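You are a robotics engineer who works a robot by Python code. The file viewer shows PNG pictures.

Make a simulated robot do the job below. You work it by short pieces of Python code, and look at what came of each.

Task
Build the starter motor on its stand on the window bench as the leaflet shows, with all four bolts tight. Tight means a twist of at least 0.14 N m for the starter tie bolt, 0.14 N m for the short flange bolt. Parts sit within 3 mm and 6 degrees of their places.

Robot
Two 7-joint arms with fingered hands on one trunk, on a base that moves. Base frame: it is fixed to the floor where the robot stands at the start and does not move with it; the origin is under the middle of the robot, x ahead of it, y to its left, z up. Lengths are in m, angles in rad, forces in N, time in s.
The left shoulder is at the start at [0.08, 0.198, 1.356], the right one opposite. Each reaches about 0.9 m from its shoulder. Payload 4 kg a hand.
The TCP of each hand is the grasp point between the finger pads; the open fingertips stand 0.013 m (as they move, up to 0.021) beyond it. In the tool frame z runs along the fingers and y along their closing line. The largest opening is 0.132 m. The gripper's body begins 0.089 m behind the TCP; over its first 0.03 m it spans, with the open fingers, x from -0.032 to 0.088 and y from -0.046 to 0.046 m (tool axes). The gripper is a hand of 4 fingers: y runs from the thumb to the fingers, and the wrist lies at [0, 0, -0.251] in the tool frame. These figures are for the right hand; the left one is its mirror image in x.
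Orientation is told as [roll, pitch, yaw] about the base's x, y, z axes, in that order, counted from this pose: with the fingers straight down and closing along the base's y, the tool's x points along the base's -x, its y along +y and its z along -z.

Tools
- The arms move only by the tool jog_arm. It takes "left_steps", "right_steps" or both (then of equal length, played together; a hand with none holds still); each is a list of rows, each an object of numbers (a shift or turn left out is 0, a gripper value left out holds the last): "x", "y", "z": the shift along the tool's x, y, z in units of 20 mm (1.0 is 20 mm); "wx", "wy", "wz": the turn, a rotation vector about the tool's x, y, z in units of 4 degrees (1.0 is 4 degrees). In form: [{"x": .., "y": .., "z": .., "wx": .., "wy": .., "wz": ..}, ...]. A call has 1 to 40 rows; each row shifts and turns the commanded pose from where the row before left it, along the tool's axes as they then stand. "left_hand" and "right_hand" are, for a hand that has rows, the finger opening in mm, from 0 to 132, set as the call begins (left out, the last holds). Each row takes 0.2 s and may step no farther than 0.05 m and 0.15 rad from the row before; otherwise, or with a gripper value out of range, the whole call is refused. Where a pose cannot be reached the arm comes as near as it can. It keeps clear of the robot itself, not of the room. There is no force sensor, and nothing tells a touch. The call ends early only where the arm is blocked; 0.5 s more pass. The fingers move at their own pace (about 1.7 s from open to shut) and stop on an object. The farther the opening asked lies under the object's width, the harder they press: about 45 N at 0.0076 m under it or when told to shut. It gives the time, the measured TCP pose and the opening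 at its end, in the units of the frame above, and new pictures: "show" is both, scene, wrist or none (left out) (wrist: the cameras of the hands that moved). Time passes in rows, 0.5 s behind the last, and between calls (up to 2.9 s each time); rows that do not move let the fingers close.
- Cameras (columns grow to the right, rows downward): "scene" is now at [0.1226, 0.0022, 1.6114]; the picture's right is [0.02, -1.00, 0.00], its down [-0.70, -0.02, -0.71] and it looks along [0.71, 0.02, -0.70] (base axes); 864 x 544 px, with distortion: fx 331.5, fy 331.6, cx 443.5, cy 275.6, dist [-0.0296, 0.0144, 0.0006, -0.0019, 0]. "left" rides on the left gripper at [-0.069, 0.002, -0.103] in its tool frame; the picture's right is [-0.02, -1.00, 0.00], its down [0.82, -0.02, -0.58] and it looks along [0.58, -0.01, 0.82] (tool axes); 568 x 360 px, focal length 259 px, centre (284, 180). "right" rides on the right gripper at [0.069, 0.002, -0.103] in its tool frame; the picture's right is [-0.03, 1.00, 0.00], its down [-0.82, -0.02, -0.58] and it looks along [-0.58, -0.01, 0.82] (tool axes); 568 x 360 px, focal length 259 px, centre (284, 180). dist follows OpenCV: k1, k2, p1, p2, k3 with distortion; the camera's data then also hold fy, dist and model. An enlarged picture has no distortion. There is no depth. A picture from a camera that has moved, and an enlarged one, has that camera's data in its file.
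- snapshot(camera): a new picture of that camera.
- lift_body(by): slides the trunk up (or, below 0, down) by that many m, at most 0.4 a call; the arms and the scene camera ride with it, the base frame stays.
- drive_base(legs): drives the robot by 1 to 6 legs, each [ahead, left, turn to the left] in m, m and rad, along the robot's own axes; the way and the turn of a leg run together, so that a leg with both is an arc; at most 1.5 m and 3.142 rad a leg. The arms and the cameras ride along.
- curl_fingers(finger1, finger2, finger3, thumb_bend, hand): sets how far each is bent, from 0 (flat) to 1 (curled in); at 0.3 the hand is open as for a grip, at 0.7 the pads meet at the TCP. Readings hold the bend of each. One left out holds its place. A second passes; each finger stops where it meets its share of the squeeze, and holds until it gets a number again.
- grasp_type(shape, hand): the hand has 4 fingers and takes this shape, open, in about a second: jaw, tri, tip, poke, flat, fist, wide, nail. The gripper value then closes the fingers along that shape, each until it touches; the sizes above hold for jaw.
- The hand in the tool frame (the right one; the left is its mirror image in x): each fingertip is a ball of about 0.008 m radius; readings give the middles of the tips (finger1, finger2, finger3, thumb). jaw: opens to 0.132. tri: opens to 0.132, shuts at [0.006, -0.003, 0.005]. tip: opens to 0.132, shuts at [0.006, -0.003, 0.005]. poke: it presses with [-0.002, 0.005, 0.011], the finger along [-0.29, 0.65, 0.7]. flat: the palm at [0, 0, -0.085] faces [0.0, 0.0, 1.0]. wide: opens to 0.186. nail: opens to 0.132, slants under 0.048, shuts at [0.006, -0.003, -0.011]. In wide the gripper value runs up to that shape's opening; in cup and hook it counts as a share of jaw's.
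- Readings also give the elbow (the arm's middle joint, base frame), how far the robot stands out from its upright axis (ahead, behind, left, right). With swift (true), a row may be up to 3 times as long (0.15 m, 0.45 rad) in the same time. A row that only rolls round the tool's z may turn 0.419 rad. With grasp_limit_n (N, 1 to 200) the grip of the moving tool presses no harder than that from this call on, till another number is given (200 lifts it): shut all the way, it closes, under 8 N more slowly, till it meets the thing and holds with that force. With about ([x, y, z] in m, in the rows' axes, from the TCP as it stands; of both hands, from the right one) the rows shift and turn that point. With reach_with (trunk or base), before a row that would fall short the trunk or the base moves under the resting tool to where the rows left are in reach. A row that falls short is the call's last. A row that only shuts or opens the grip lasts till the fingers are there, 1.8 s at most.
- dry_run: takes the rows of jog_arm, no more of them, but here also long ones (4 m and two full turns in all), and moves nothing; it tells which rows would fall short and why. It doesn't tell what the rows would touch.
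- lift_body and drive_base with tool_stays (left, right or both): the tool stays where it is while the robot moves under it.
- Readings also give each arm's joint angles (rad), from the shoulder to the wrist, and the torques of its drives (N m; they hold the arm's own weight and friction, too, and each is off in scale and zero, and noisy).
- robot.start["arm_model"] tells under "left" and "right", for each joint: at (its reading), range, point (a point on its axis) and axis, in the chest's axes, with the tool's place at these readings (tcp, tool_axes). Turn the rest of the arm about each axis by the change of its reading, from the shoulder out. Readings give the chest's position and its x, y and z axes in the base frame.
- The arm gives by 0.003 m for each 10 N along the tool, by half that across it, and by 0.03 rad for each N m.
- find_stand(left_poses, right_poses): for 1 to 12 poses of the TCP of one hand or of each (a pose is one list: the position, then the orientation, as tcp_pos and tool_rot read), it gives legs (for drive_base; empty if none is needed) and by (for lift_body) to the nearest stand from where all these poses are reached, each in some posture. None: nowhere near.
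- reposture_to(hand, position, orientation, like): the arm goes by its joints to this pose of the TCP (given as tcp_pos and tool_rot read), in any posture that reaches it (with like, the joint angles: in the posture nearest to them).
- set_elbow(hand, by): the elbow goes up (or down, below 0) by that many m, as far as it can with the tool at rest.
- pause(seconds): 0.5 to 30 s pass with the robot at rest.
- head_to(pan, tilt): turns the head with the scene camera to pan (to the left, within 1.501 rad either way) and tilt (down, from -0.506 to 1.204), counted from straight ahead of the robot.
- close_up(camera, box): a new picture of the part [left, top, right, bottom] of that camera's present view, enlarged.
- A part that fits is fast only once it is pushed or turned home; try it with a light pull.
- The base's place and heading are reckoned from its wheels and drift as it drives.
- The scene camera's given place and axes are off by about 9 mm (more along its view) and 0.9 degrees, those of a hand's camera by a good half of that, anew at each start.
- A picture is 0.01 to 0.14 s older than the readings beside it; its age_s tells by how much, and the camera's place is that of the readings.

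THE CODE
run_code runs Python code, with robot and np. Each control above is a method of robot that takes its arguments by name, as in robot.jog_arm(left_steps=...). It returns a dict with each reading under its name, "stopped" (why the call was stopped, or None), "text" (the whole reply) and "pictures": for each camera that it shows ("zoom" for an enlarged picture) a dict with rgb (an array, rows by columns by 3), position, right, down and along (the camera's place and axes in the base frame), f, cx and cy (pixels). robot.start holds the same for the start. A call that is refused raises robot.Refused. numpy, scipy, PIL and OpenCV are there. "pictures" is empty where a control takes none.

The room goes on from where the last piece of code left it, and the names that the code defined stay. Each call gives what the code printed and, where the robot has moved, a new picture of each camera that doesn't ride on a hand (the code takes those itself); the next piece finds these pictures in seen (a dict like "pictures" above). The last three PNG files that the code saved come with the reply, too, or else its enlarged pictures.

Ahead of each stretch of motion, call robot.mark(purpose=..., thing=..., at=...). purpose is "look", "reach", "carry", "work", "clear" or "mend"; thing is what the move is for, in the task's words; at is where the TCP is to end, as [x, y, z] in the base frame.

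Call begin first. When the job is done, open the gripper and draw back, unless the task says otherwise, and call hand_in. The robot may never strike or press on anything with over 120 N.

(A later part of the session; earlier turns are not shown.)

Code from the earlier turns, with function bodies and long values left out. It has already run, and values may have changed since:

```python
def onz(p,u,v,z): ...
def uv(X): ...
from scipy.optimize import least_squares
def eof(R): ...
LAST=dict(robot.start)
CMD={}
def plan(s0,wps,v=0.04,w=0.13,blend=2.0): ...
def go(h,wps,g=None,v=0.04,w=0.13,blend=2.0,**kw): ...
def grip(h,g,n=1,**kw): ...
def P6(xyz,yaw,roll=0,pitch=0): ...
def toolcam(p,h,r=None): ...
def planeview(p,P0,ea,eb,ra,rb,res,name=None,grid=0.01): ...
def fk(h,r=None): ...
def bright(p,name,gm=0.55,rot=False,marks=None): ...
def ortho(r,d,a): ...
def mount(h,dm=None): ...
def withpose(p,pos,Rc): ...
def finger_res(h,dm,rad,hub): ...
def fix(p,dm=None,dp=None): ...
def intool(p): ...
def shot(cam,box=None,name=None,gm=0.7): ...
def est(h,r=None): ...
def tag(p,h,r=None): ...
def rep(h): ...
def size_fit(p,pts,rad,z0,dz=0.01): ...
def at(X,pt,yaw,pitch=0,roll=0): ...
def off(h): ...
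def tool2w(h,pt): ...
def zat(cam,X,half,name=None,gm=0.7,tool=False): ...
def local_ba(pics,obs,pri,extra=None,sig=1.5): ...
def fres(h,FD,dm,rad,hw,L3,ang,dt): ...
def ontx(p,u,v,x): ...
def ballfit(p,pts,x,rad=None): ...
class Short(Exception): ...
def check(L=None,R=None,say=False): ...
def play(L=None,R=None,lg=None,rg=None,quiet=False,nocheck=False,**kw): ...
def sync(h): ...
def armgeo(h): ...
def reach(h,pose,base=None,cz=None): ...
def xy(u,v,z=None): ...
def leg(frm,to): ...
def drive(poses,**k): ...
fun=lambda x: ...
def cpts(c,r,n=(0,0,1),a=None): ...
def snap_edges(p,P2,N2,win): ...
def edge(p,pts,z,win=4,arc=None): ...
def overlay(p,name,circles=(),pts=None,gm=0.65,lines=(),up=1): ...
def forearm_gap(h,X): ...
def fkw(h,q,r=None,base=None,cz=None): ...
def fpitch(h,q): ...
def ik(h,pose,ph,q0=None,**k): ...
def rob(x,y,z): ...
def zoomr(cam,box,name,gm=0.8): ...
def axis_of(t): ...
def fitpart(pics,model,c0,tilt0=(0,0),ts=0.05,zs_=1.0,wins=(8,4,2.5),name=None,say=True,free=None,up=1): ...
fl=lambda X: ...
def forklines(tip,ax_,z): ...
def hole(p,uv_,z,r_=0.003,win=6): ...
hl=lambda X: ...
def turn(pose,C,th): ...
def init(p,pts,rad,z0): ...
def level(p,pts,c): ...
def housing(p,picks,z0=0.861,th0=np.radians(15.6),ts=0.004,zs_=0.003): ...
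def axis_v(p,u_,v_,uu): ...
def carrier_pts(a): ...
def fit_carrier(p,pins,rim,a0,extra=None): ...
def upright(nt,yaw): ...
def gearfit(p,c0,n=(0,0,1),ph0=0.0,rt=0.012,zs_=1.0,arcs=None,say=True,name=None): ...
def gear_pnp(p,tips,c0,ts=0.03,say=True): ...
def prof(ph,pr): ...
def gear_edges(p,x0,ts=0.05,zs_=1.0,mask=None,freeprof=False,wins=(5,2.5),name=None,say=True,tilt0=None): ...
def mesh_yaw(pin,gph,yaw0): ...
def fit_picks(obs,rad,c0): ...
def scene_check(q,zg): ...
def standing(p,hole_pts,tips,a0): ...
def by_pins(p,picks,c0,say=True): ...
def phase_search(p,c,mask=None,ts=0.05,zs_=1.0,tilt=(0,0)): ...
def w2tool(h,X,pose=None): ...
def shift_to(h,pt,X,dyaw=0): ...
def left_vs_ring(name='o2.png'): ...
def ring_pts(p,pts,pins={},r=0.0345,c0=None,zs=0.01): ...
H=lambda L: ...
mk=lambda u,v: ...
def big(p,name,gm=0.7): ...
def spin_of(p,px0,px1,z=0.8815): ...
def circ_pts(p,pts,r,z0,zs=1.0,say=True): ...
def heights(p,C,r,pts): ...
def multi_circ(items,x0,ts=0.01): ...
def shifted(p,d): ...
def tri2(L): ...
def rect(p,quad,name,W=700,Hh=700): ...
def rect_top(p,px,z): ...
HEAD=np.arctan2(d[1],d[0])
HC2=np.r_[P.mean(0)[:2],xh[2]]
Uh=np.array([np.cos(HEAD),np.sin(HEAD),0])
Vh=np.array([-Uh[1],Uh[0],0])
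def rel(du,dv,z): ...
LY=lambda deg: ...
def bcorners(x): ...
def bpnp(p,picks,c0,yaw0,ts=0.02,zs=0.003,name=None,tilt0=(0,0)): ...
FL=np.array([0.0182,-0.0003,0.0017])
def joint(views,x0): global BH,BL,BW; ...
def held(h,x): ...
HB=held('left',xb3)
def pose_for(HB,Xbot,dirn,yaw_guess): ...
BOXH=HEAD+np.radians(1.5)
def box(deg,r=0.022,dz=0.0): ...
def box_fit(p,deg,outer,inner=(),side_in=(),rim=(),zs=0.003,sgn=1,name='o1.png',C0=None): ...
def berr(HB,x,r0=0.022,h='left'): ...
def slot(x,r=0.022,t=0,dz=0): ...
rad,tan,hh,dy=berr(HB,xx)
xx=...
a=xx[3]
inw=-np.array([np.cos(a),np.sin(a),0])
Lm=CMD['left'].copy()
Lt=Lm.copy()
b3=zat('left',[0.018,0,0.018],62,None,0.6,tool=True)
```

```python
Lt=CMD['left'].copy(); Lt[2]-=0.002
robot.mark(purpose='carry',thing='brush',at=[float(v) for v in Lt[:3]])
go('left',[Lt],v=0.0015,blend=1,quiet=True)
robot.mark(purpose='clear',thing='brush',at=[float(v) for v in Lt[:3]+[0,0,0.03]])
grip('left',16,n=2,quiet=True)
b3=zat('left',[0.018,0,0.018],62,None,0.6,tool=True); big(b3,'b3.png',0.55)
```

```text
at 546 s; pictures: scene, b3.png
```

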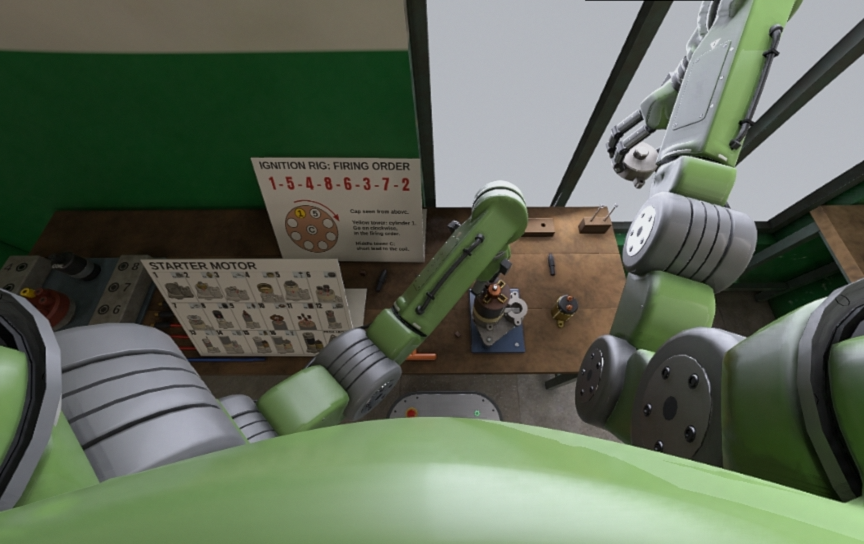

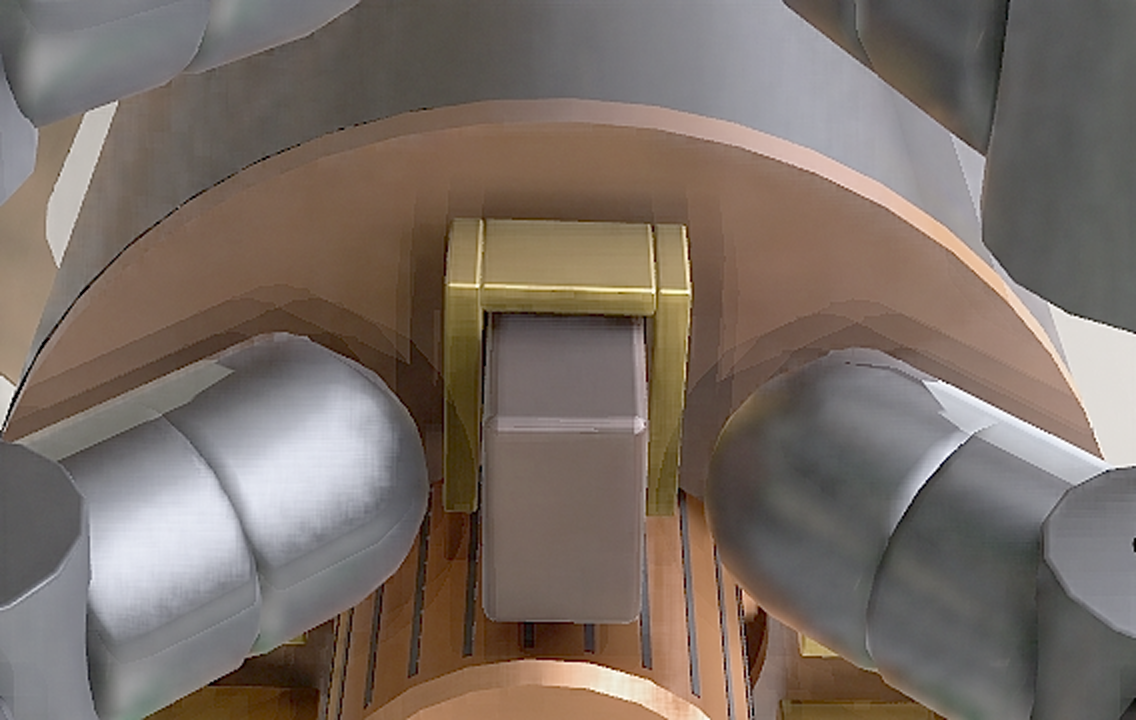

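```python
B2=rel(-0.0461+0.002,0.0751-0.001,0.7755); y2_=LY(-41.1)
pre=at(B2+[0,0,0.028],FL,y2_)
l1=CMD['left'].copy(); l1[2]+=0.028
m=P6(rel(0.0,0.115,1.01),LY(-90)); m2=P6(rel(-0.062,0.108,0.90),LY(-45))
robot.mark(purpose='reach',thing='brush',at=[float(v) for v in pre[:3]])
Ls=plan(CMD['left'],[(l1,0.012),(m,0.035),(m2,0.04),(pre,0.025)])
play(L=Ls[:2],quiet=True) if False else None
play(L=Ls,lg=22)
b1=zat('left',B2-[0,0,0.005],36,'b1.png',0.6)
s1=zat('scene',[0.82,-0.73,0.965],32,'s1.png',0.55)
pl=shot('left',None,'l.png',0.6)
```

```text
left t 550.6 pos [ 0.7411 -0.6649  0.8062] rot [-0.003  -0.003   2.6963] err mm [-1.7  1.3  1. ] mrad [-3. -3. -1.] grip 0.0212
   q [-0.796, -0.496, 0.885, 1.07, 0.541, -1.759, -0.944] tq [0.65, 4.43, 11.05, 6.19, 0.06, 0.16, 0.01] elbow [0.4829, -0.5166, 1.1285] chest z 1.4172
at 551 s; pictures: scene, b1.png, s1.png, l.png
```

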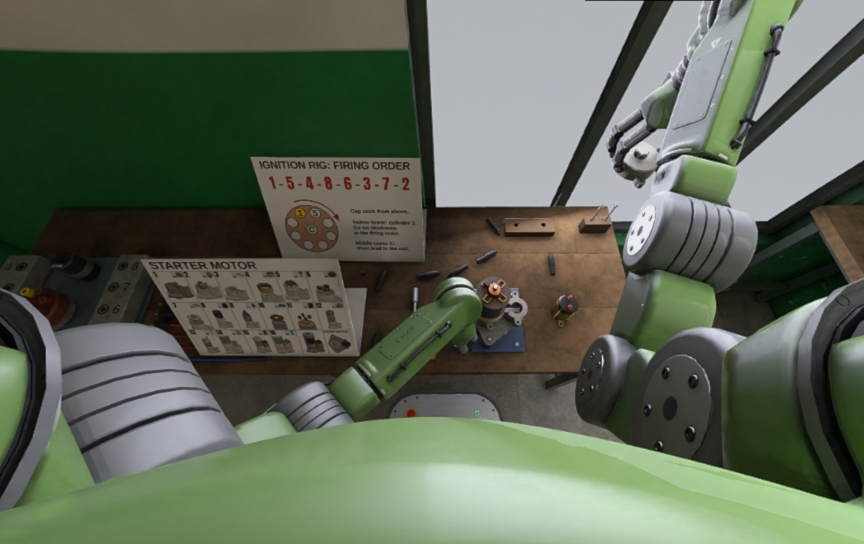

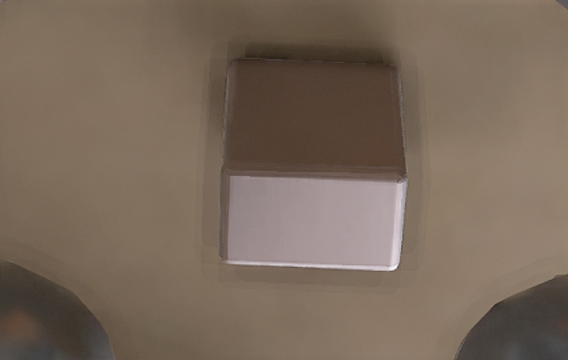

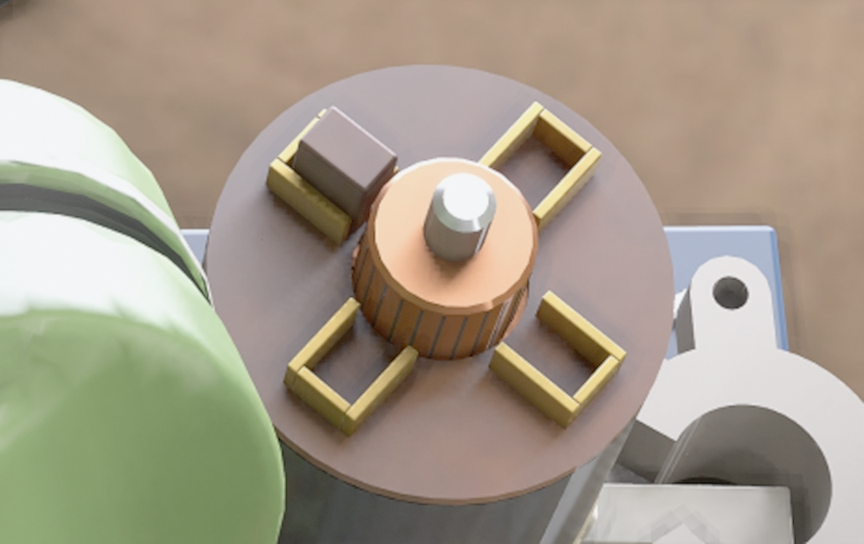

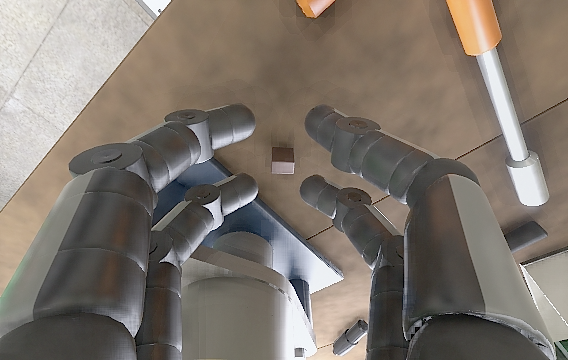

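```python
xb=bpnp(b1,{0:(219,264),1:(222,168),2:(408,177),3:(399,272),5:(229,58),6:(400,66)},B2,y2_+np.pi+np.pi/2,ts=0.001,zs=0.002); print(w2tool('left',xb[:3]))
print('wrench end',[(onz(pl,u,v,0.772)-HC2)@np.c_[Uh,Vh] for u,v in [(312,15),(483,50),(530,195)]])
dy=(xb[5]-1.5*np.pi-est('left')[5]+np.pi)%(2*np.pi)-np.pi; print(np.degrees(dy))
Lt=shift_to('left',FL,xb[:3],dyaw=dy); Lm=Lt.copy(); Lm[2]+=0.018
robot.mark(purpose='reach',thing='brush',at=[float(v) for v in Lt[:3]])
go('left',[(Lm,0.006),(Lt,0.005)])
b1=zat('left',FL+[0,0,0.004],40,'b1.png',0.6,tool=True)
C=bcorners(xb); overlay(b1,'o1.png',lines=[C[[0,1,2,3,0]],C[[1,5,6,2]]],gm=0.6); print(w2tool('left',xb[:3]))
```

```text
brush [ 0.7613 -0.6722  0.7749] tilt [-0. -0.] dir 47.1 res [ 1.8  3.5  2.2 -0.8 -2.  -1.5 -2.3  3.3  2.6 -2.4 -2.3 -2.4]
[ 0.0214 -0.0021  0.0313]
wrench end [array([-0.0929,  0.1345]), array([-0.0304,  0.1881]), array([0.0812, 0.1864])]
-1.726303030339496
left t 552.8 pos [ 0.7462 -0.6651  0.7773] rot [0.0012 0.0006 2.6727] err mm [-0.5  0.3  1.6] mrad [1. 1. 5.] grip 0.0212
   q [-0.785, -0.422, 0.799, 1.007, 0.499, -1.653, -1.023] tq [0.72, 4.94, 11.03, 6.07, 0.1, -0.01, 0.04] elbow [0.4878, -0.52, 1.1225] chest z 1.4172
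[ 0.0167 -0.0006  0.0024]
at 553 s; pictures: scene, b1.png, o1.png
```

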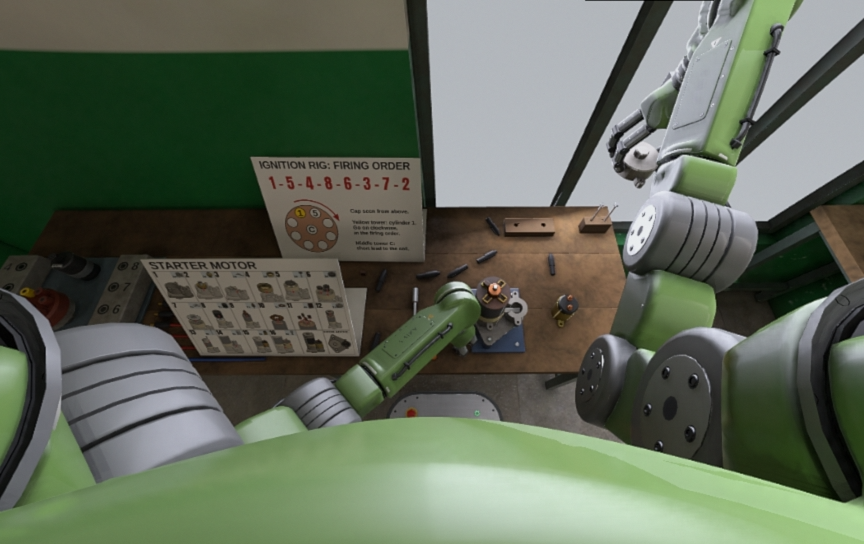

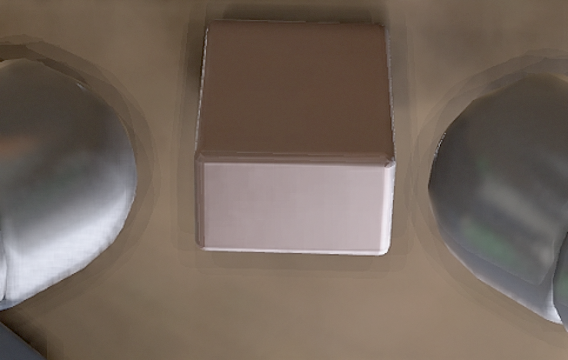

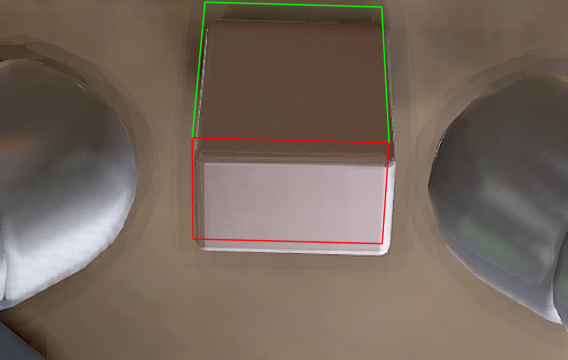

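```python
xb=bpnp(b1,{0:(196,249),1:(195,153),2:(396,160),3:(388,256),5:(207,18),6:(386,24)},xb[:3],xb[5],ts=0.001,zs=0.002); print(w2tool('left',xb[:3]))
robot.mark(purpose='reach',thing='brush',at=[float(v) for v in CMD['left'][:3]])
grip('left',0,n=3,grasp_limit_n=7); print(LAST['left_fingertips'])
z0=est('left')[2]
L0=CMD['left'].copy(); dxy=0.014*Uh+0.034*Vh
La=L0.copy(); La[2]+=0.008; Lb=La.copy(); Lb[:3]+=dxy; Lc=Lb.copy(); Lc[2]=L0[2]+0.0008
robot.mark(purpose='carry',thing='brush',at=[float(v) for v in Lc[:3]])
go('left',[(La,0.005),(Lb,0.012),(Lc,0.003)])
print(est('left')[2]-z0,LAST['left_fingertips'])
b1=zat('left',FL+[0,0,0.004],40,'b1.png',0.6,tool=True)
```

```text
brush [ 0.7626 -0.6724  0.775 ] tilt [-0. -0.] dir 46.7 res [ 1.2  3.7  2.4 -0.5 -2.8 -1.4 -2.6  2.3  2.5 -2.  -0.6 -2.2]
[ 0.0179 -0.0009  0.0023]
left t 554.6 pos [ 0.7467 -0.6648  0.7768] rot [ 0.0012 -0.0014  2.6652] err mm [0.  0.6 1.2] mrad [ 1. -1. -2.] grip 0.0
   q [-0.784, -0.419, 0.798, 1.004, 0.499, -1.653, -1.033] tq [0.31, 5.46, 10.57, 6.18, 0.05, 0.09, 0.02] elbow [0.492, -0.5193, 1.1231] chest z 1.4172
[[-0.0187, 0.0069, 0.0059], [0.0178, 0.0121, 0.0048], [0.0174, -0.0129, 0.004], [-0.019, -0.0043, 0.0049]]
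left t 557.1 pos [ 0.7509 -0.6281  0.7784] rot [ 0.0012 -0.0017  2.6648] err mm [-0.1  0.8  2. ] mrad [ 1. -2. -3.] grip 0.0
   q [-0.674, -0.468, 0.808, 1.049, 0.503, -1.662, -1.14] tq [0.11, 4.81, 10.32, 6.29, 0.05, 0.02, 0.03] elbow [0.4817, -0.5127, 1.1218] chest z 1.4172
0.0015463050030486425 [[-0.0187, 0.0069, 0.0059], [0.0178, 0.0121, 0.0048], [0.0174, -0.0129, 0.004], [-0.019, -0.0043, 0.0049]]
at 557 s; pictures: scene, b1.png
```

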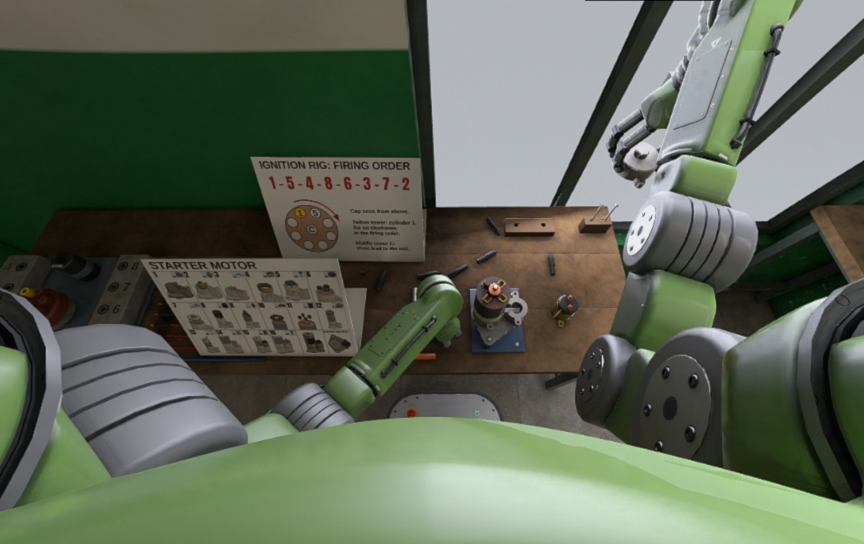

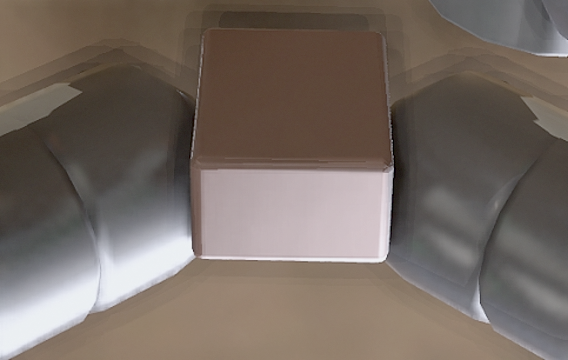

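```python
Lt=CMD['left'].copy(); Lt[2]-=0.0018
go('left',[Lt],v=0.0018,blend=1,quiet=True)
robot.mark(purpose='clear',thing='brush',at=[float(v) for v in Lt[:3]+[0,0,0.03]])
grip('left',21,n=2,quiet=True)
B2=tool2w('left',[0.0185,-0.0006,0.002]); B2[2]=0.775
NL=np.array([-0.0183,-0.0003,0.0017])
y2b=CMD['left'][5]+np.pi/2
pre=at(B2+[0,0,0.026],NL,y2b); pre[:3]-=[-0.001,0.0005,0.001]
l1=CMD['left'].copy(); l1[2]+=0.028
mid=at(B2+[0,0,0.032],[0,0,0.0017],y2b-np.pi/4); mid[:2]+=0.01*Vh[:2]
robot.mark(purpose='reach',thing='brush',at=[float(v) for v in pre[:3]])
go('left',[(l1,0.01),(mid,0.02,0.14),(pre,0.02,0.14)],g=None)
b1=zat('left',B2-[0,0,0.005],44,'b1.png',0.6)
pl=shot('left',None,'l.png',0.6)
```

```text
left t 563.5 pos [ 0.7753 -0.6221  0.8016] rot [-0.0014  0.0008 -2.0423] err mm [-1.1 -1.2 -0.1] mrad [-1.  1.  3.] grip 0.022
   q [-0.625, -0.496, 0.988, 0.929, 0.518, -1.707, 0.408] tq [-0.08, 5.28, 11.29, 6.08, 0.07, 0.03, 0.02] elbow [0.496, -0.5177, 1.1332] chest z 1.4134
at 563 s; pictures: scene, b1.png, l.png
```

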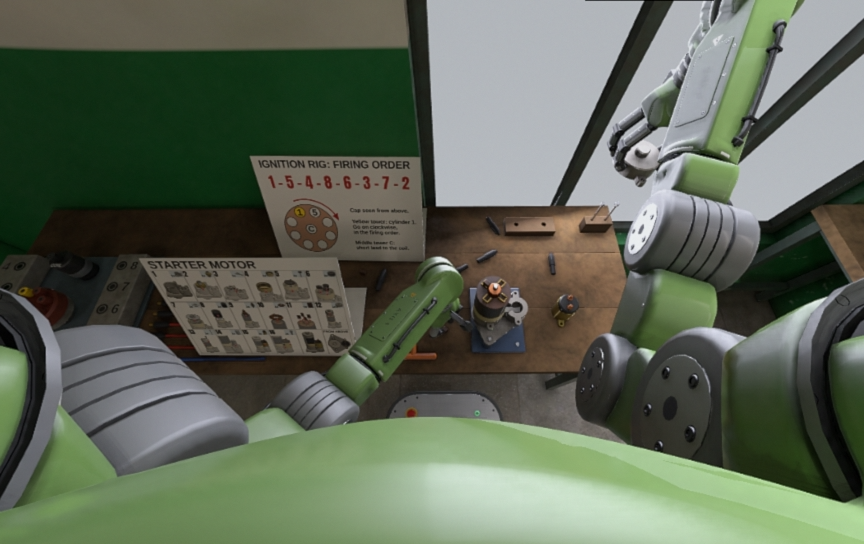

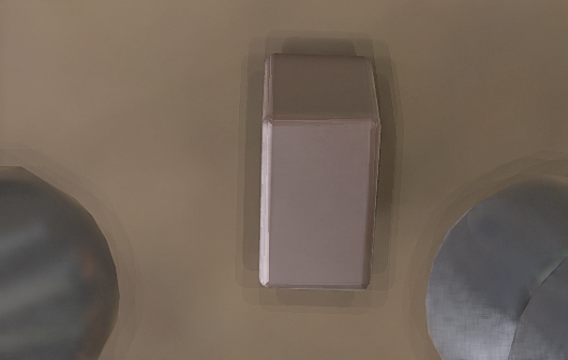

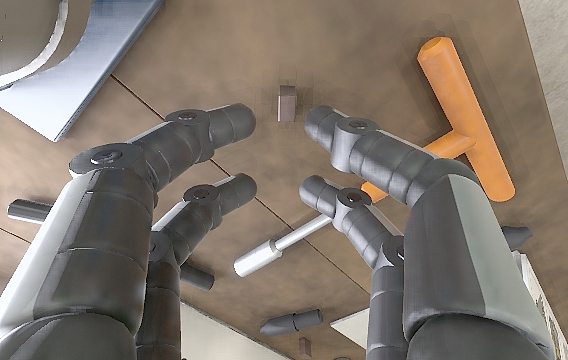

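```python
xb=bpnp(b1,{0:(262,118),1:(381,121),2:(370,289),3:(259,287),4:(265,53),5:(373,56)},B2,y2b+np.pi,ts=0.001,zs=0.002); print(w2tool('left',xb[:3]))
dy=(xb[5]-np.pi-est('left')[5]+np.pi)%(2*np.pi)-np.pi; print(np.degrees(dy))
Lt=shift_to('left',NL,xb[:3],dyaw=dy); Lm=Lt.copy(); Lm[2]+=0.016
robot.mark(purpose='reach',thing='brush',at=[float(v) for v in Lt[:3]])
go('left',[(Lm,0.006),(Lt,0.005)],g=17)
b1=zat('left',NL+[0,0,0.004],48,'b1.png',0.6,tool=True)
C=bcorners(xb); overlay(b1,'b1.png',lines=[C[[0,1,2,3,0]],C[[0,4,5,1]]],gm=0.6); print(w2tool('left',xb[:3]))
```

```text
brush [ 0.7648 -0.6348  0.774 ] tilt [0. 0.] dir 47.0 res [ 0.6 -0.4 -0.2  0.2  0.5  1.1  0.2 -0.2  0.3 -0.6 -1.6 -0.2]
[-0.0161 -0.0036  0.0276]
-0.31815564734555896
left t 565.4 pos [ 0.7742 -0.6181  0.776 ] rot [ 0.0029 -0.005  -2.0528] err mm [-0.4 -0.6  0.2] mrad [ 3. -5. -2.] grip 0.0168
   q [-0.609, -0.452, 0.915, 0.892, 0.487, -1.614, 0.34] tq [0.73, 5.83, 10.7, 5.5, 0.05, 0.16, 0.01] elbow [0.4995, -0.5181, 1.1276] chest z 1.4134
[-0.0191 -0.0006  0.0021]
at 565 s; pictures: scene, b1.png
```

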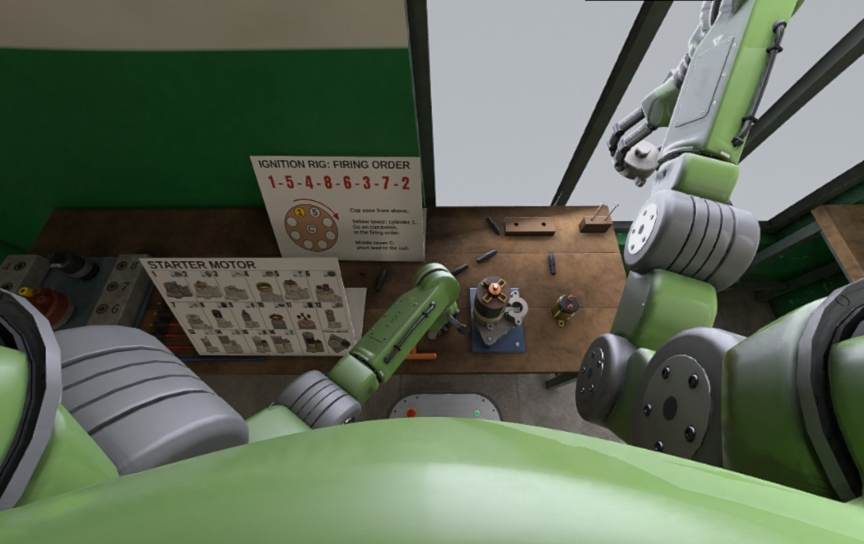

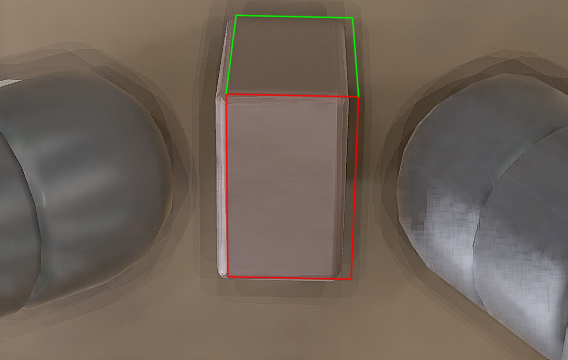

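```python
robot.mark(purpose='reach',thing='brush',at=[float(v) for v in CMD['left'][:3]])
grip('left',0,n=3,grasp_limit_n=7,quiet=True); print(LAST['left_fingertips'])
Lt=CMD['left'].copy(); Lt[2]+=0.03
robot.mark(purpose='carry',thing='brush',at=[float(v) for v in Lt[:3]])
go('left',[Lt],v=0.009)
print(LAST['left_fingertips'])
b1=zat('left',NL+[0,0,0.004],48,'b1.png',0.6,tool=True)
```

```text
[[-0.0183, 0.0105, 0.0057], [0.0182, 0.0063, 0.0041], [0.0175, -0.0057, 0.0044], [-0.0183, -0.0089, 0.0057]]
left t 568.5 pos [ 0.7735 -0.6184  0.8061] rot [ 0.0039 -0.0048 -2.0518] err mm [-1.1 -0.9  0.3] mrad [ 4. -5. -1.] grip 0.0017
   q [-0.611, -0.52, 1.005, 0.946, 0.529, -1.714, 0.386] tq [0.57, 5.06, 11.67, 5.93, 0.13, 0.03, 0.06] elbow [0.4934, -0.5164, 1.1381] chest z 1.4134
[[-0.0183, 0.0105, 0.0057], [0.0182, 0.0063, 0.0041], [0.0175, -0.0057, 0.0044], [-0.0183, -0.0089, 0.0057]]
at 569 s; pictures: scene, b1.png
```

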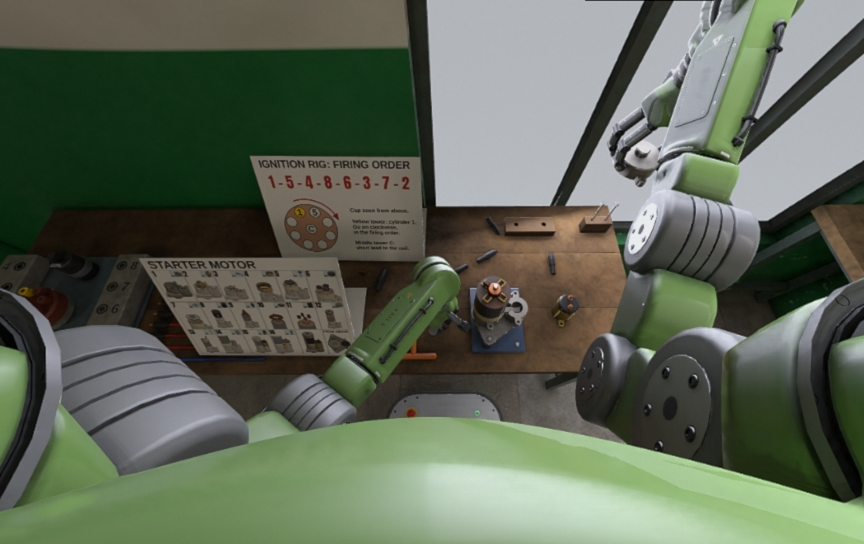

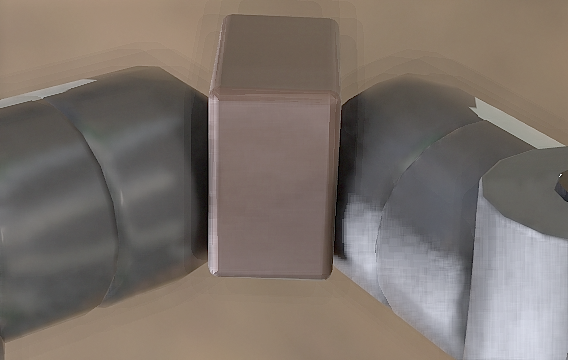

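```python
xb3=bpnp(b1,{0:(208,92),1:(341,96),2:(332,280),3:(208,277),4:(224,13),5:(338,18)},tool2w('left',[-0.0188,0,0.002]),est('left')[5]+np.pi,ts=0.1,zs=0.002)
HB=held('left',xb3); print(HB)
hov=pose_for(HB,box(-45,r=0.0245,dz=0.008+0.014),BOXH+np.radians(-45),LY(-45)); print(np.degrees(hov[3:5])); hov-=np.r_[-0.0015,-0.001,0.001,0.003,0.003,0]
m0=P6(rel(-0.015,0.125,0.88),LY(30)); m1=P6(rel(-0.01,0.10,1.025),LY(-15)); m2=hov+[0,0,0.028,0,0,0]
robot.mark(purpose='carry',thing='brush',at=[float(v) for v in hov[:3]])
go('left',[(m0,0.03),(m1,0.04),(m2,0.03),(hov,0.010)])
b3=zat('left',[-0.018,0,0.028],95,None,0.6,tool=True); big(b3,'b3.png',0.55)
s1=zat('scene',[0.82,-0.73,0.965],32,'s1.png',0.55)
```

```text
brush [ 0.7652 -0.6359  0.8047] tilt [0.4 0.4] dir 46.4 res [-0.3 -0.2 -0.   0.7  0.3  0.2  0.3 -1.2 -1.6  0.5  1.3 -0.1]
{'top': array([-0.0193,  0.0007,  0.0015]), 'R': array([[ 0.9999,  0.0074, -0.0074],
       [ 0.0075, -0.9999,  0.0134],
       [-0.0073, -0.0134, -0.9999]]), 'bot': array([-0.0192,  0.0005,  0.0192])}
[ 0.7671 -0.4244]
left t 572.6 pos [ 0.861  -0.7533  0.9994] rot [ 0.0103 -0.0114  2.6613] err mm [-1.5 -1.4 -0.3] mrad [-0. -1. -2.] grip 0.0017
   q [-0.819, -0.033, 1.148, 0.731, 0.89, -2.356, -0.616] tq [0.7, 11.24, 14.12, 6.12, 0.09, 0.06, 0.01] elbow [0.6065, -0.5907, 1.2036] chest z 1.4126
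at 573 s; pictures: scene, b3.png, s1.png
```

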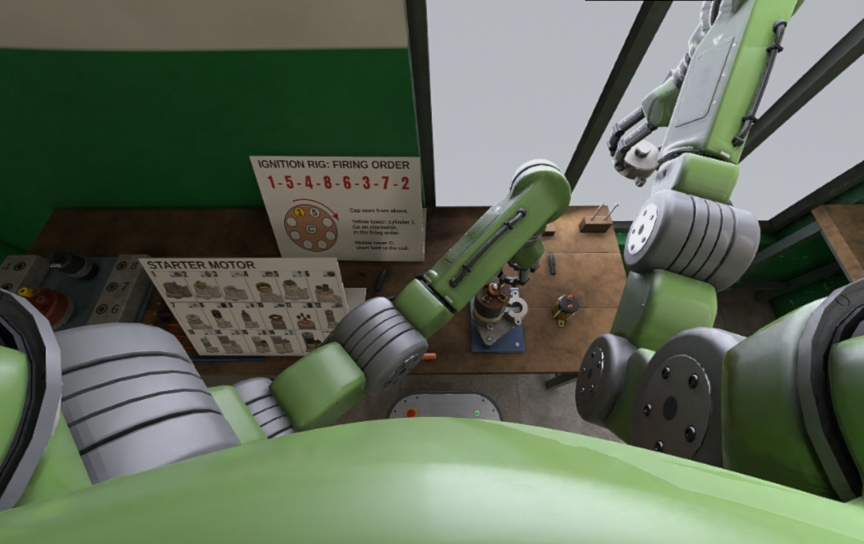

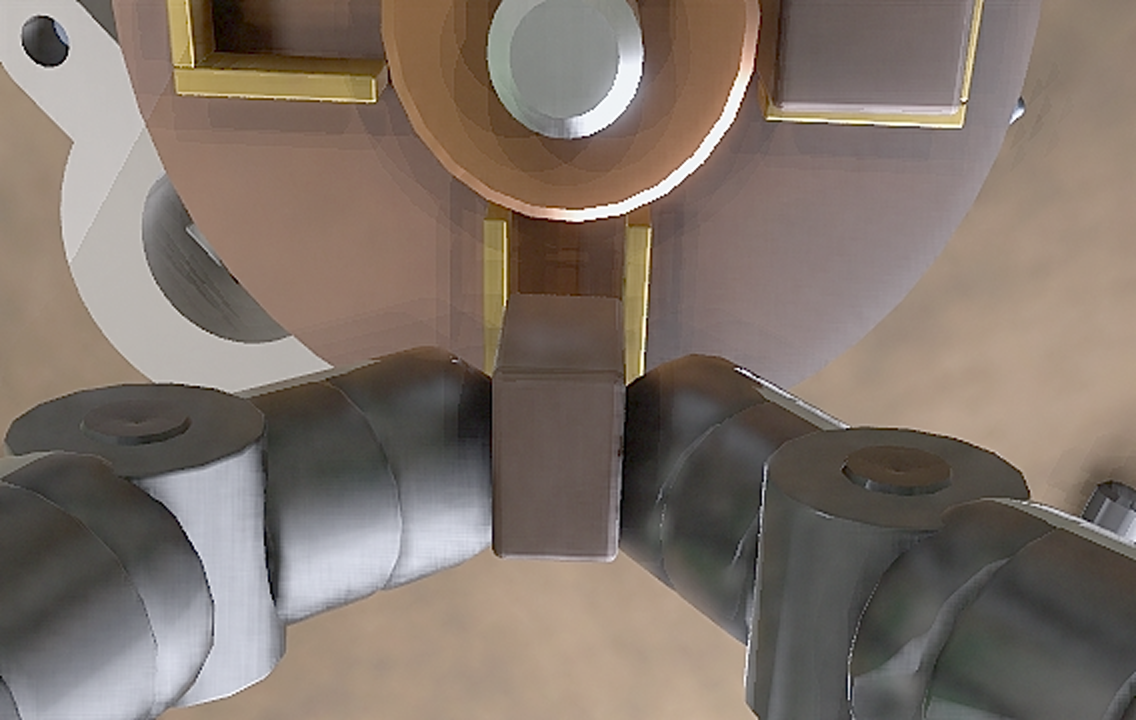

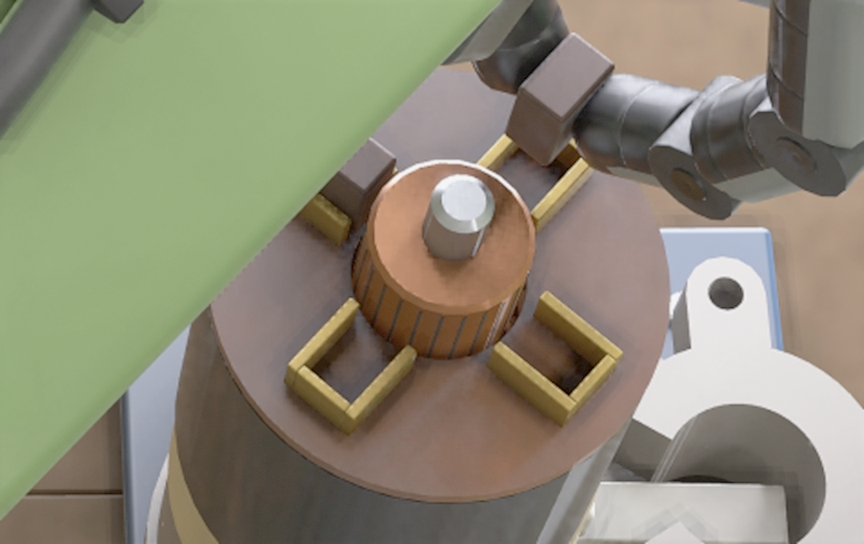

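```python
def hfit(p,deg,pts,rim=(),zs=0.003,C0=None):
    """pts: ((u,v) in the 2x picture, r mm, t mm) on the box tops"""
    C0=HC2 if C0 is None else C0
    def f(x):
        a=x[3]; out=[]
        for q,r,t in pts:
            d=(onz(p,*H([q])[0],x[2]+0.008)-x[:3])*1000; rr=d[0]*np.cos(a)+d[1]*np.sin(a); tt=-d[0]*np.sin(a)+d[1]*np.cos(a)
            if r is not None: out.append(rr-r)
            if t is not None: out.append(tt-t)
        for q in H(rim): out.append(np.linalg.norm((onz(p,*q,x[2])-x[:3])[:2])*1000-38)
        return np.r_[out,(x[2]-C0[2])/zs*0.2,(x[3]-BOXH-np.radians(deg))/0.01*0.2]
    s=least_squares(f,np.r_[C0,BOXH+np.radians(deg)],x_scale=[0.001]*3+[0.01]); x=s.x
    print('holder',x[:3],'dir',round(np.degrees(x[3]-HEAD)-deg,2),np.round(s.fun,1)); return x
xx=hfit(b3,-45,[((485,219),15.6,-7),((506,220),15.6,-5),((627,225),15.6,5),((651,226),15.6,7),((175,94),7,-31.5),((376,102),7,-15.6),((963,127),7,31.5),((645,365),None,7),((485,360),None,-7)],[(117,10),(165,175),(260,305),(1040,10),(1008,125),(900,290),(800,380)])
rad,tan,hh,dy=berr(HB,xx)
```

```text
holder [ 0.822  -0.7338  0.9578] dir 1.32 [ 0.   0.1  0.  -0.1  0.1 -0.   0.1 -0.  -0.1 -0.1 -0.1  0.   0.1  0.1  0.1  0.1 -0.3  0.3  0.1  0.2  0.1 -0.5 -0.  -0.1 -0.1]
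foot r 24.2 t 0.2 above floor 22.7  yaw 0.1 tilt [ 0.1 -0.3]
at 573 s; pictures: none, as the robot has not moved
```

```python
Lt=shift_to('left',HB['bot'],slot(xx,0.0222,0,0.0112),dyaw=-dy)
robot.mark(purpose='carry',thing='brush',at=[float(v) for v in Lt[:3]])
go('left',[Lt],v=0.003)
b3=zat('left',[-0.018,0,0.028],95,None,0.6,tool=True); big(b3,'b3.png',0.55)
berr(HB,xx)
```

```text
left t 574.4 pos [ 0.8586 -0.7522  0.9881] rot [ 0.0102 -0.0105  2.6607] err mm [-2.  -0.9 -0.1] mrad [-0. -0. -1.] grip 0.0017
   q [-0.82, -0.044, 1.124, 0.749, 0.867, -2.323, -0.639] tq [0.48, 12.23, 13.42, 6.05, 0.06, 0.05, 0.05] elbow [0.602, -0.59, 1.1984] chest z 1.4126
foot r 21.6 t 0.1 above floor 11.4  yaw 0.0 tilt [ 0.1 -0.2]
at 574 s; pictures: scene, b3.png
```

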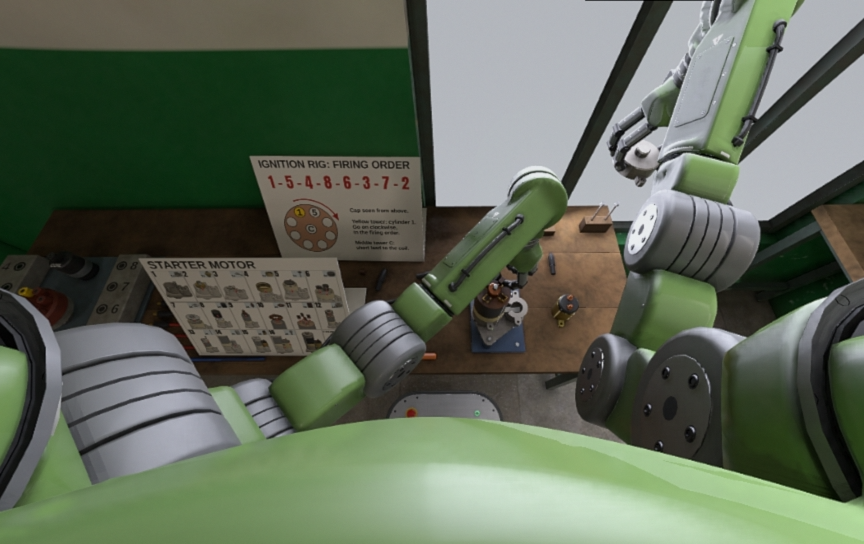

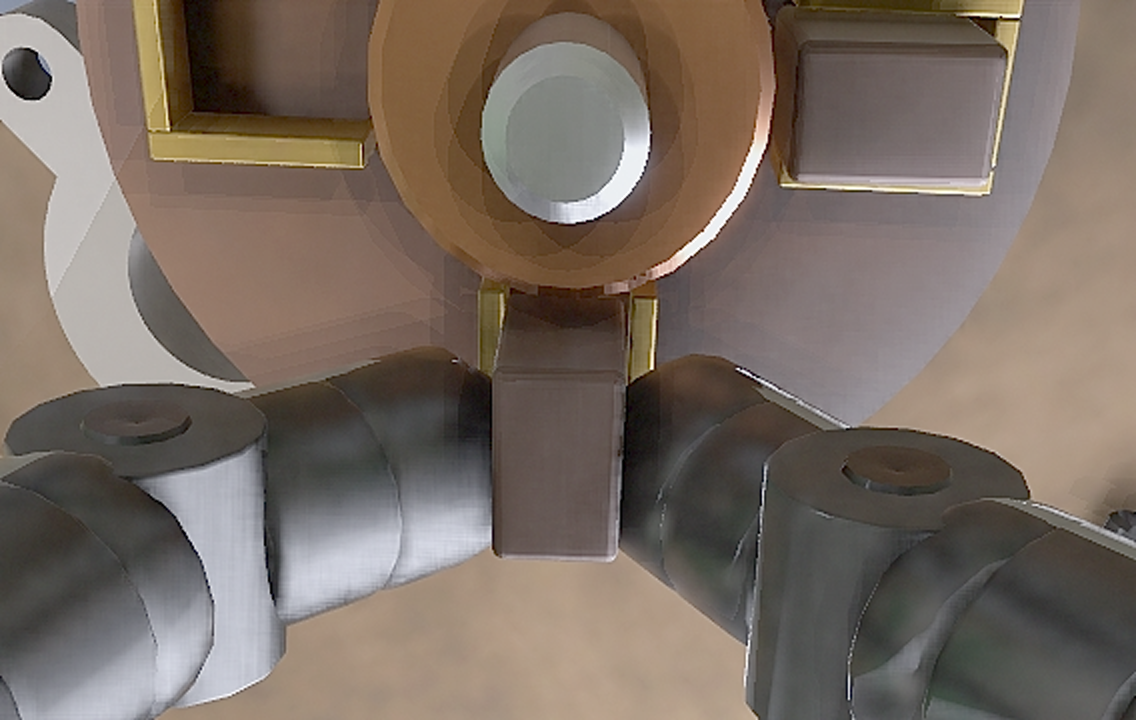

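```python
xx=hfit(b3,-45,[((479,291),15.6,-7),((503,292),15.6,-5),((634,296),15.6,5),((658,297),15.6,7),((150,159),7,-31.5),((363,168),7,-15.6),((991,194),7,31.5),((655,365),None,7),((479,360),None,-7)],[(77,10),(120,190),(245,375),(1079,10),(1040,215),(950,340),(860,420)],C0=xx[:3])
rad,tan,hh,dy=berr(HB,xx)
```

```text
holder [ 0.822  -0.7332  0.9585] dir 1.06 [ 0.1 -0.   0.1 -0.2 -0.   0.  -0.  -0.1  0.   0.  -0.  -0.1 -0.1 -0.2 -0.  -0.1 -0.1  0.  -0.1 -0.3  0.9  0.  -0.4  0.  -0.2]
foot r 21.8 t -0.2 above floor 10.7  yaw 0.3 tilt [ 0.1 -0.2]
at 574 s; pictures: none, as the robot has not moved
```

```python
Lt=CMD['left'].copy(); Lt[2]-=0.0072
robot.mark(purpose='carry',thing='brush',at=[float(v) for v in Lt[:3]])
go('left',[Lt],v=0.0018)
b3=zat('left',[-0.018,0,0.020],70,'b3.png',0.55,tool=True)
berr(HB,xx); print(LAST['left_fingertips'])
s1=zat('scene',[0.82,-0.73,0.965],32,'s1.png',0.55)
```

```text
left t 576.0 pos [ 0.859  -0.7519  0.9815] rot [ 0.0108 -0.0097  2.6617] err mm [-1.7 -0.7  0.4] mrad [0. 1. 0.] grip 0.0017
   q [-0.819, -0.042, 1.103, 0.756, 0.852, -2.299, -0.654] tq [0.87, 11.67, 12.94, 5.73, -0.06, 0.02, -0.02] elbow [0.5995, -0.5884, 1.1943] chest z 1.4126
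foot r 22.0 t 0.1 above floor 4.0  yaw 0.4 tilt [ 0.  -0.2]
[[-0.0183, 0.0105, 0.0057], [0.0182, 0.0063, 0.0041], [0.0175, -0.0057, 0.0044], [-0.0183, -0.0089, 0.0057]]
at 576 s; pictures: scene, b3.png, s1.png
```

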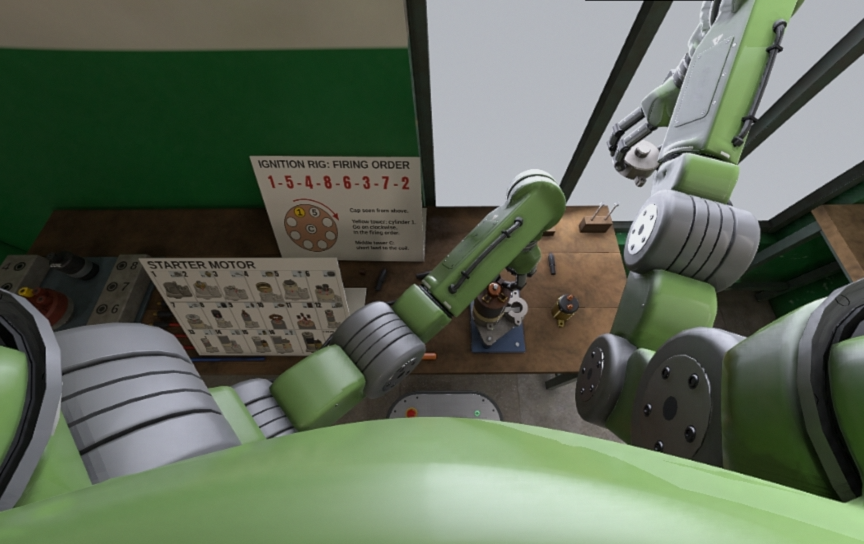

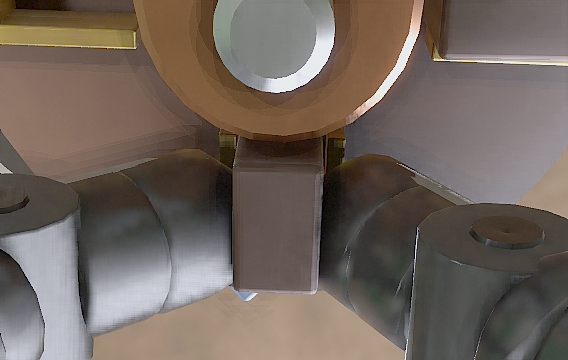

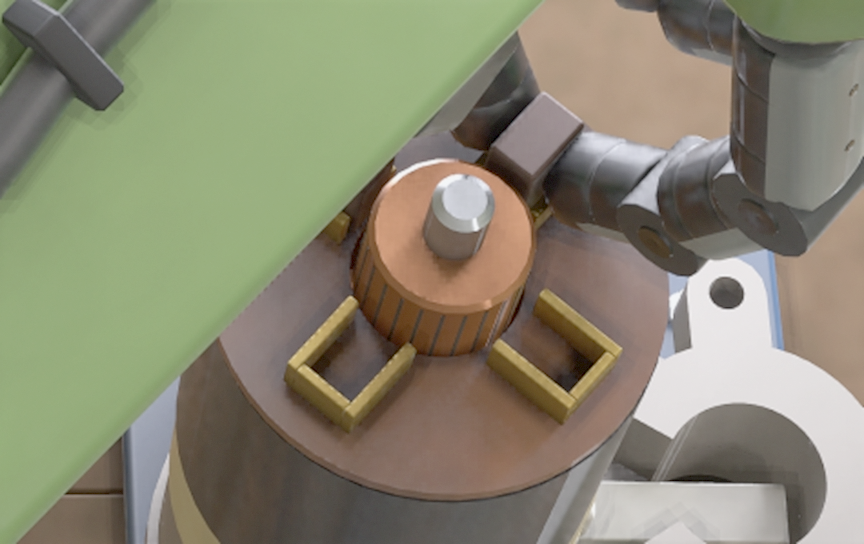

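```python
robot.mark(purpose='clear',thing='brush',at=[float(v) for v in CMD['left'][:3]+[0,0,0.04]])
grip('left',16,n=2,quiet=True)
b3=zat('left',[-0.018,0,0.020],70,'b3.png',0.55,tool=True)
sL=shot('scene',[300,235,420,310.6],'sL.png',0.55)
sI=shot('scene',[330,145,450,220.6],'sI.png',0.55)
```

```text
at 578 s; pictures: scene, b3.png, sL.png, sI.png
```

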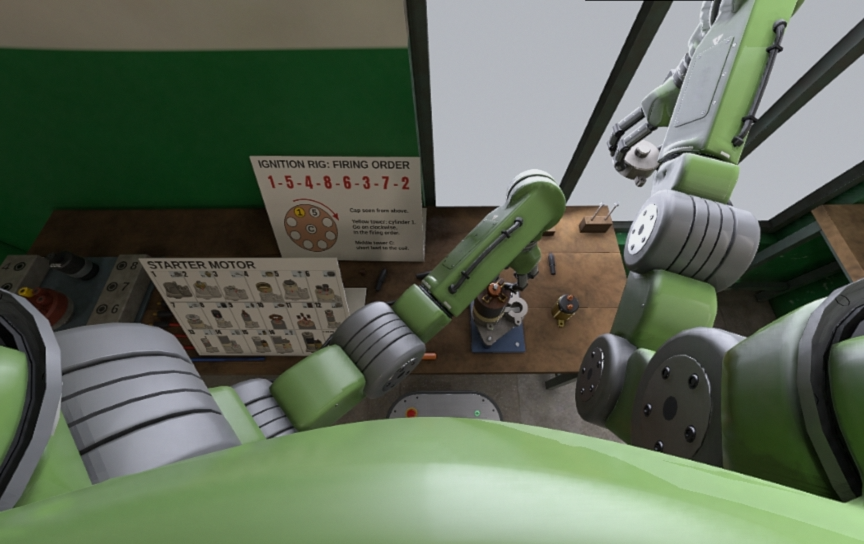

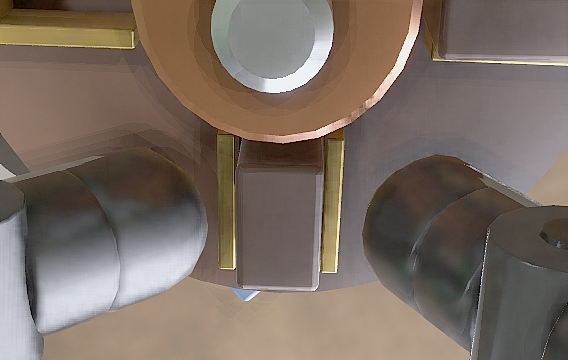

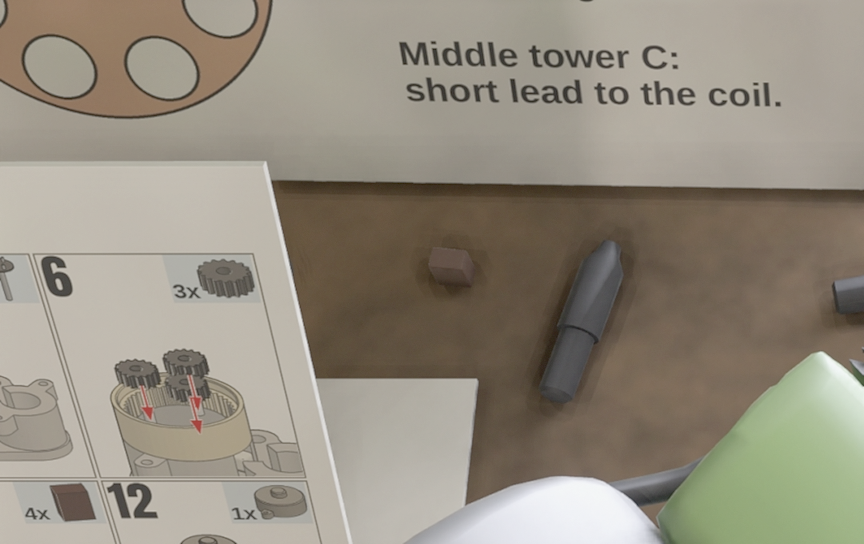

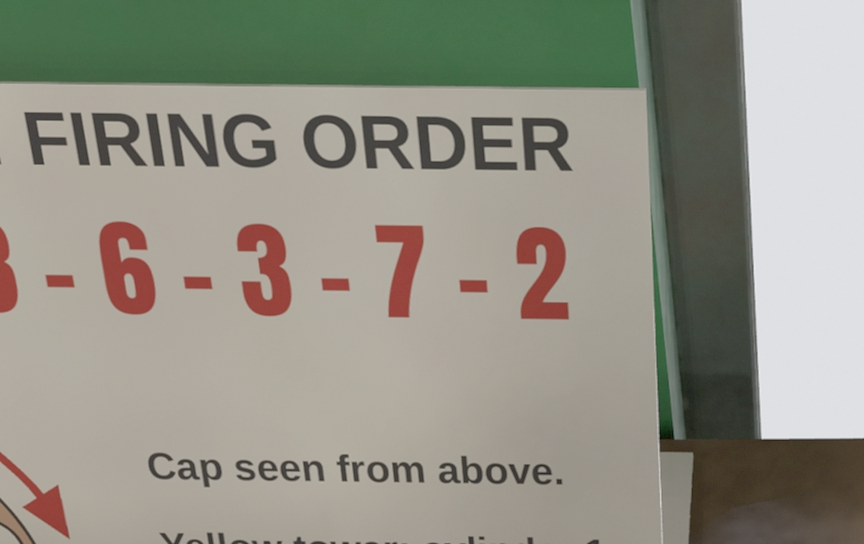

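```python
fc=uv(onz(sL,477,379,0.762)[:2]); print('foot corner',fc)
for z in (1.01,1.02,1.03,1.04): print(z,uv(onz(sL,265,162,z)[:2]),uv(onz(sI,645,89,z)[:2]))
sc=shot('scene'); print('sign bottom right',uv(onz(sc,424,261,0.762)[:2]),'leaflet bottom right',uv(onz(sc,360,356,0.762)[:2]),'sign foot back',uv(onz(sI,693,453,0.762)[:2]))
B3s,_,_=rect_top(sL,[(432,247),(466,250),(462,270),(429,267)],0.7777)
print(uv(HC2[:2]), uv(onz(zat('scene',[0.82,-0.73,0.965],32),464,202,0.9965)[:2]))
```

```text
foot corner [ 0.6873 -0.5931]
1.01 [ 0.6574 -0.5856] [ 0.9364 -0.7571]
1.02 [ 0.6522 -0.5892] [ 0.9268 -0.758 ]
1.03 [ 0.6471 -0.5928] [ 0.9172 -0.7589]
1.04 [ 0.6419 -0.5965] [ 0.9077 -0.7598]
sign bottom right [ 0.7722 -0.7568] leaflet bottom right [ 0.4952 -0.5941] sign foot back [ 0.9605 -0.7616]
centre [ 0.8616 -0.3633  0.7777] uv [ 0.7332 -0.5804] sides [13.7  8.9] dirs rel TH [ -95.9 -183.7]
[ 0.596  -0.9262] [ 0.5947 -0.9228]
at 578 s; pictures: 1050_zoom.png
```

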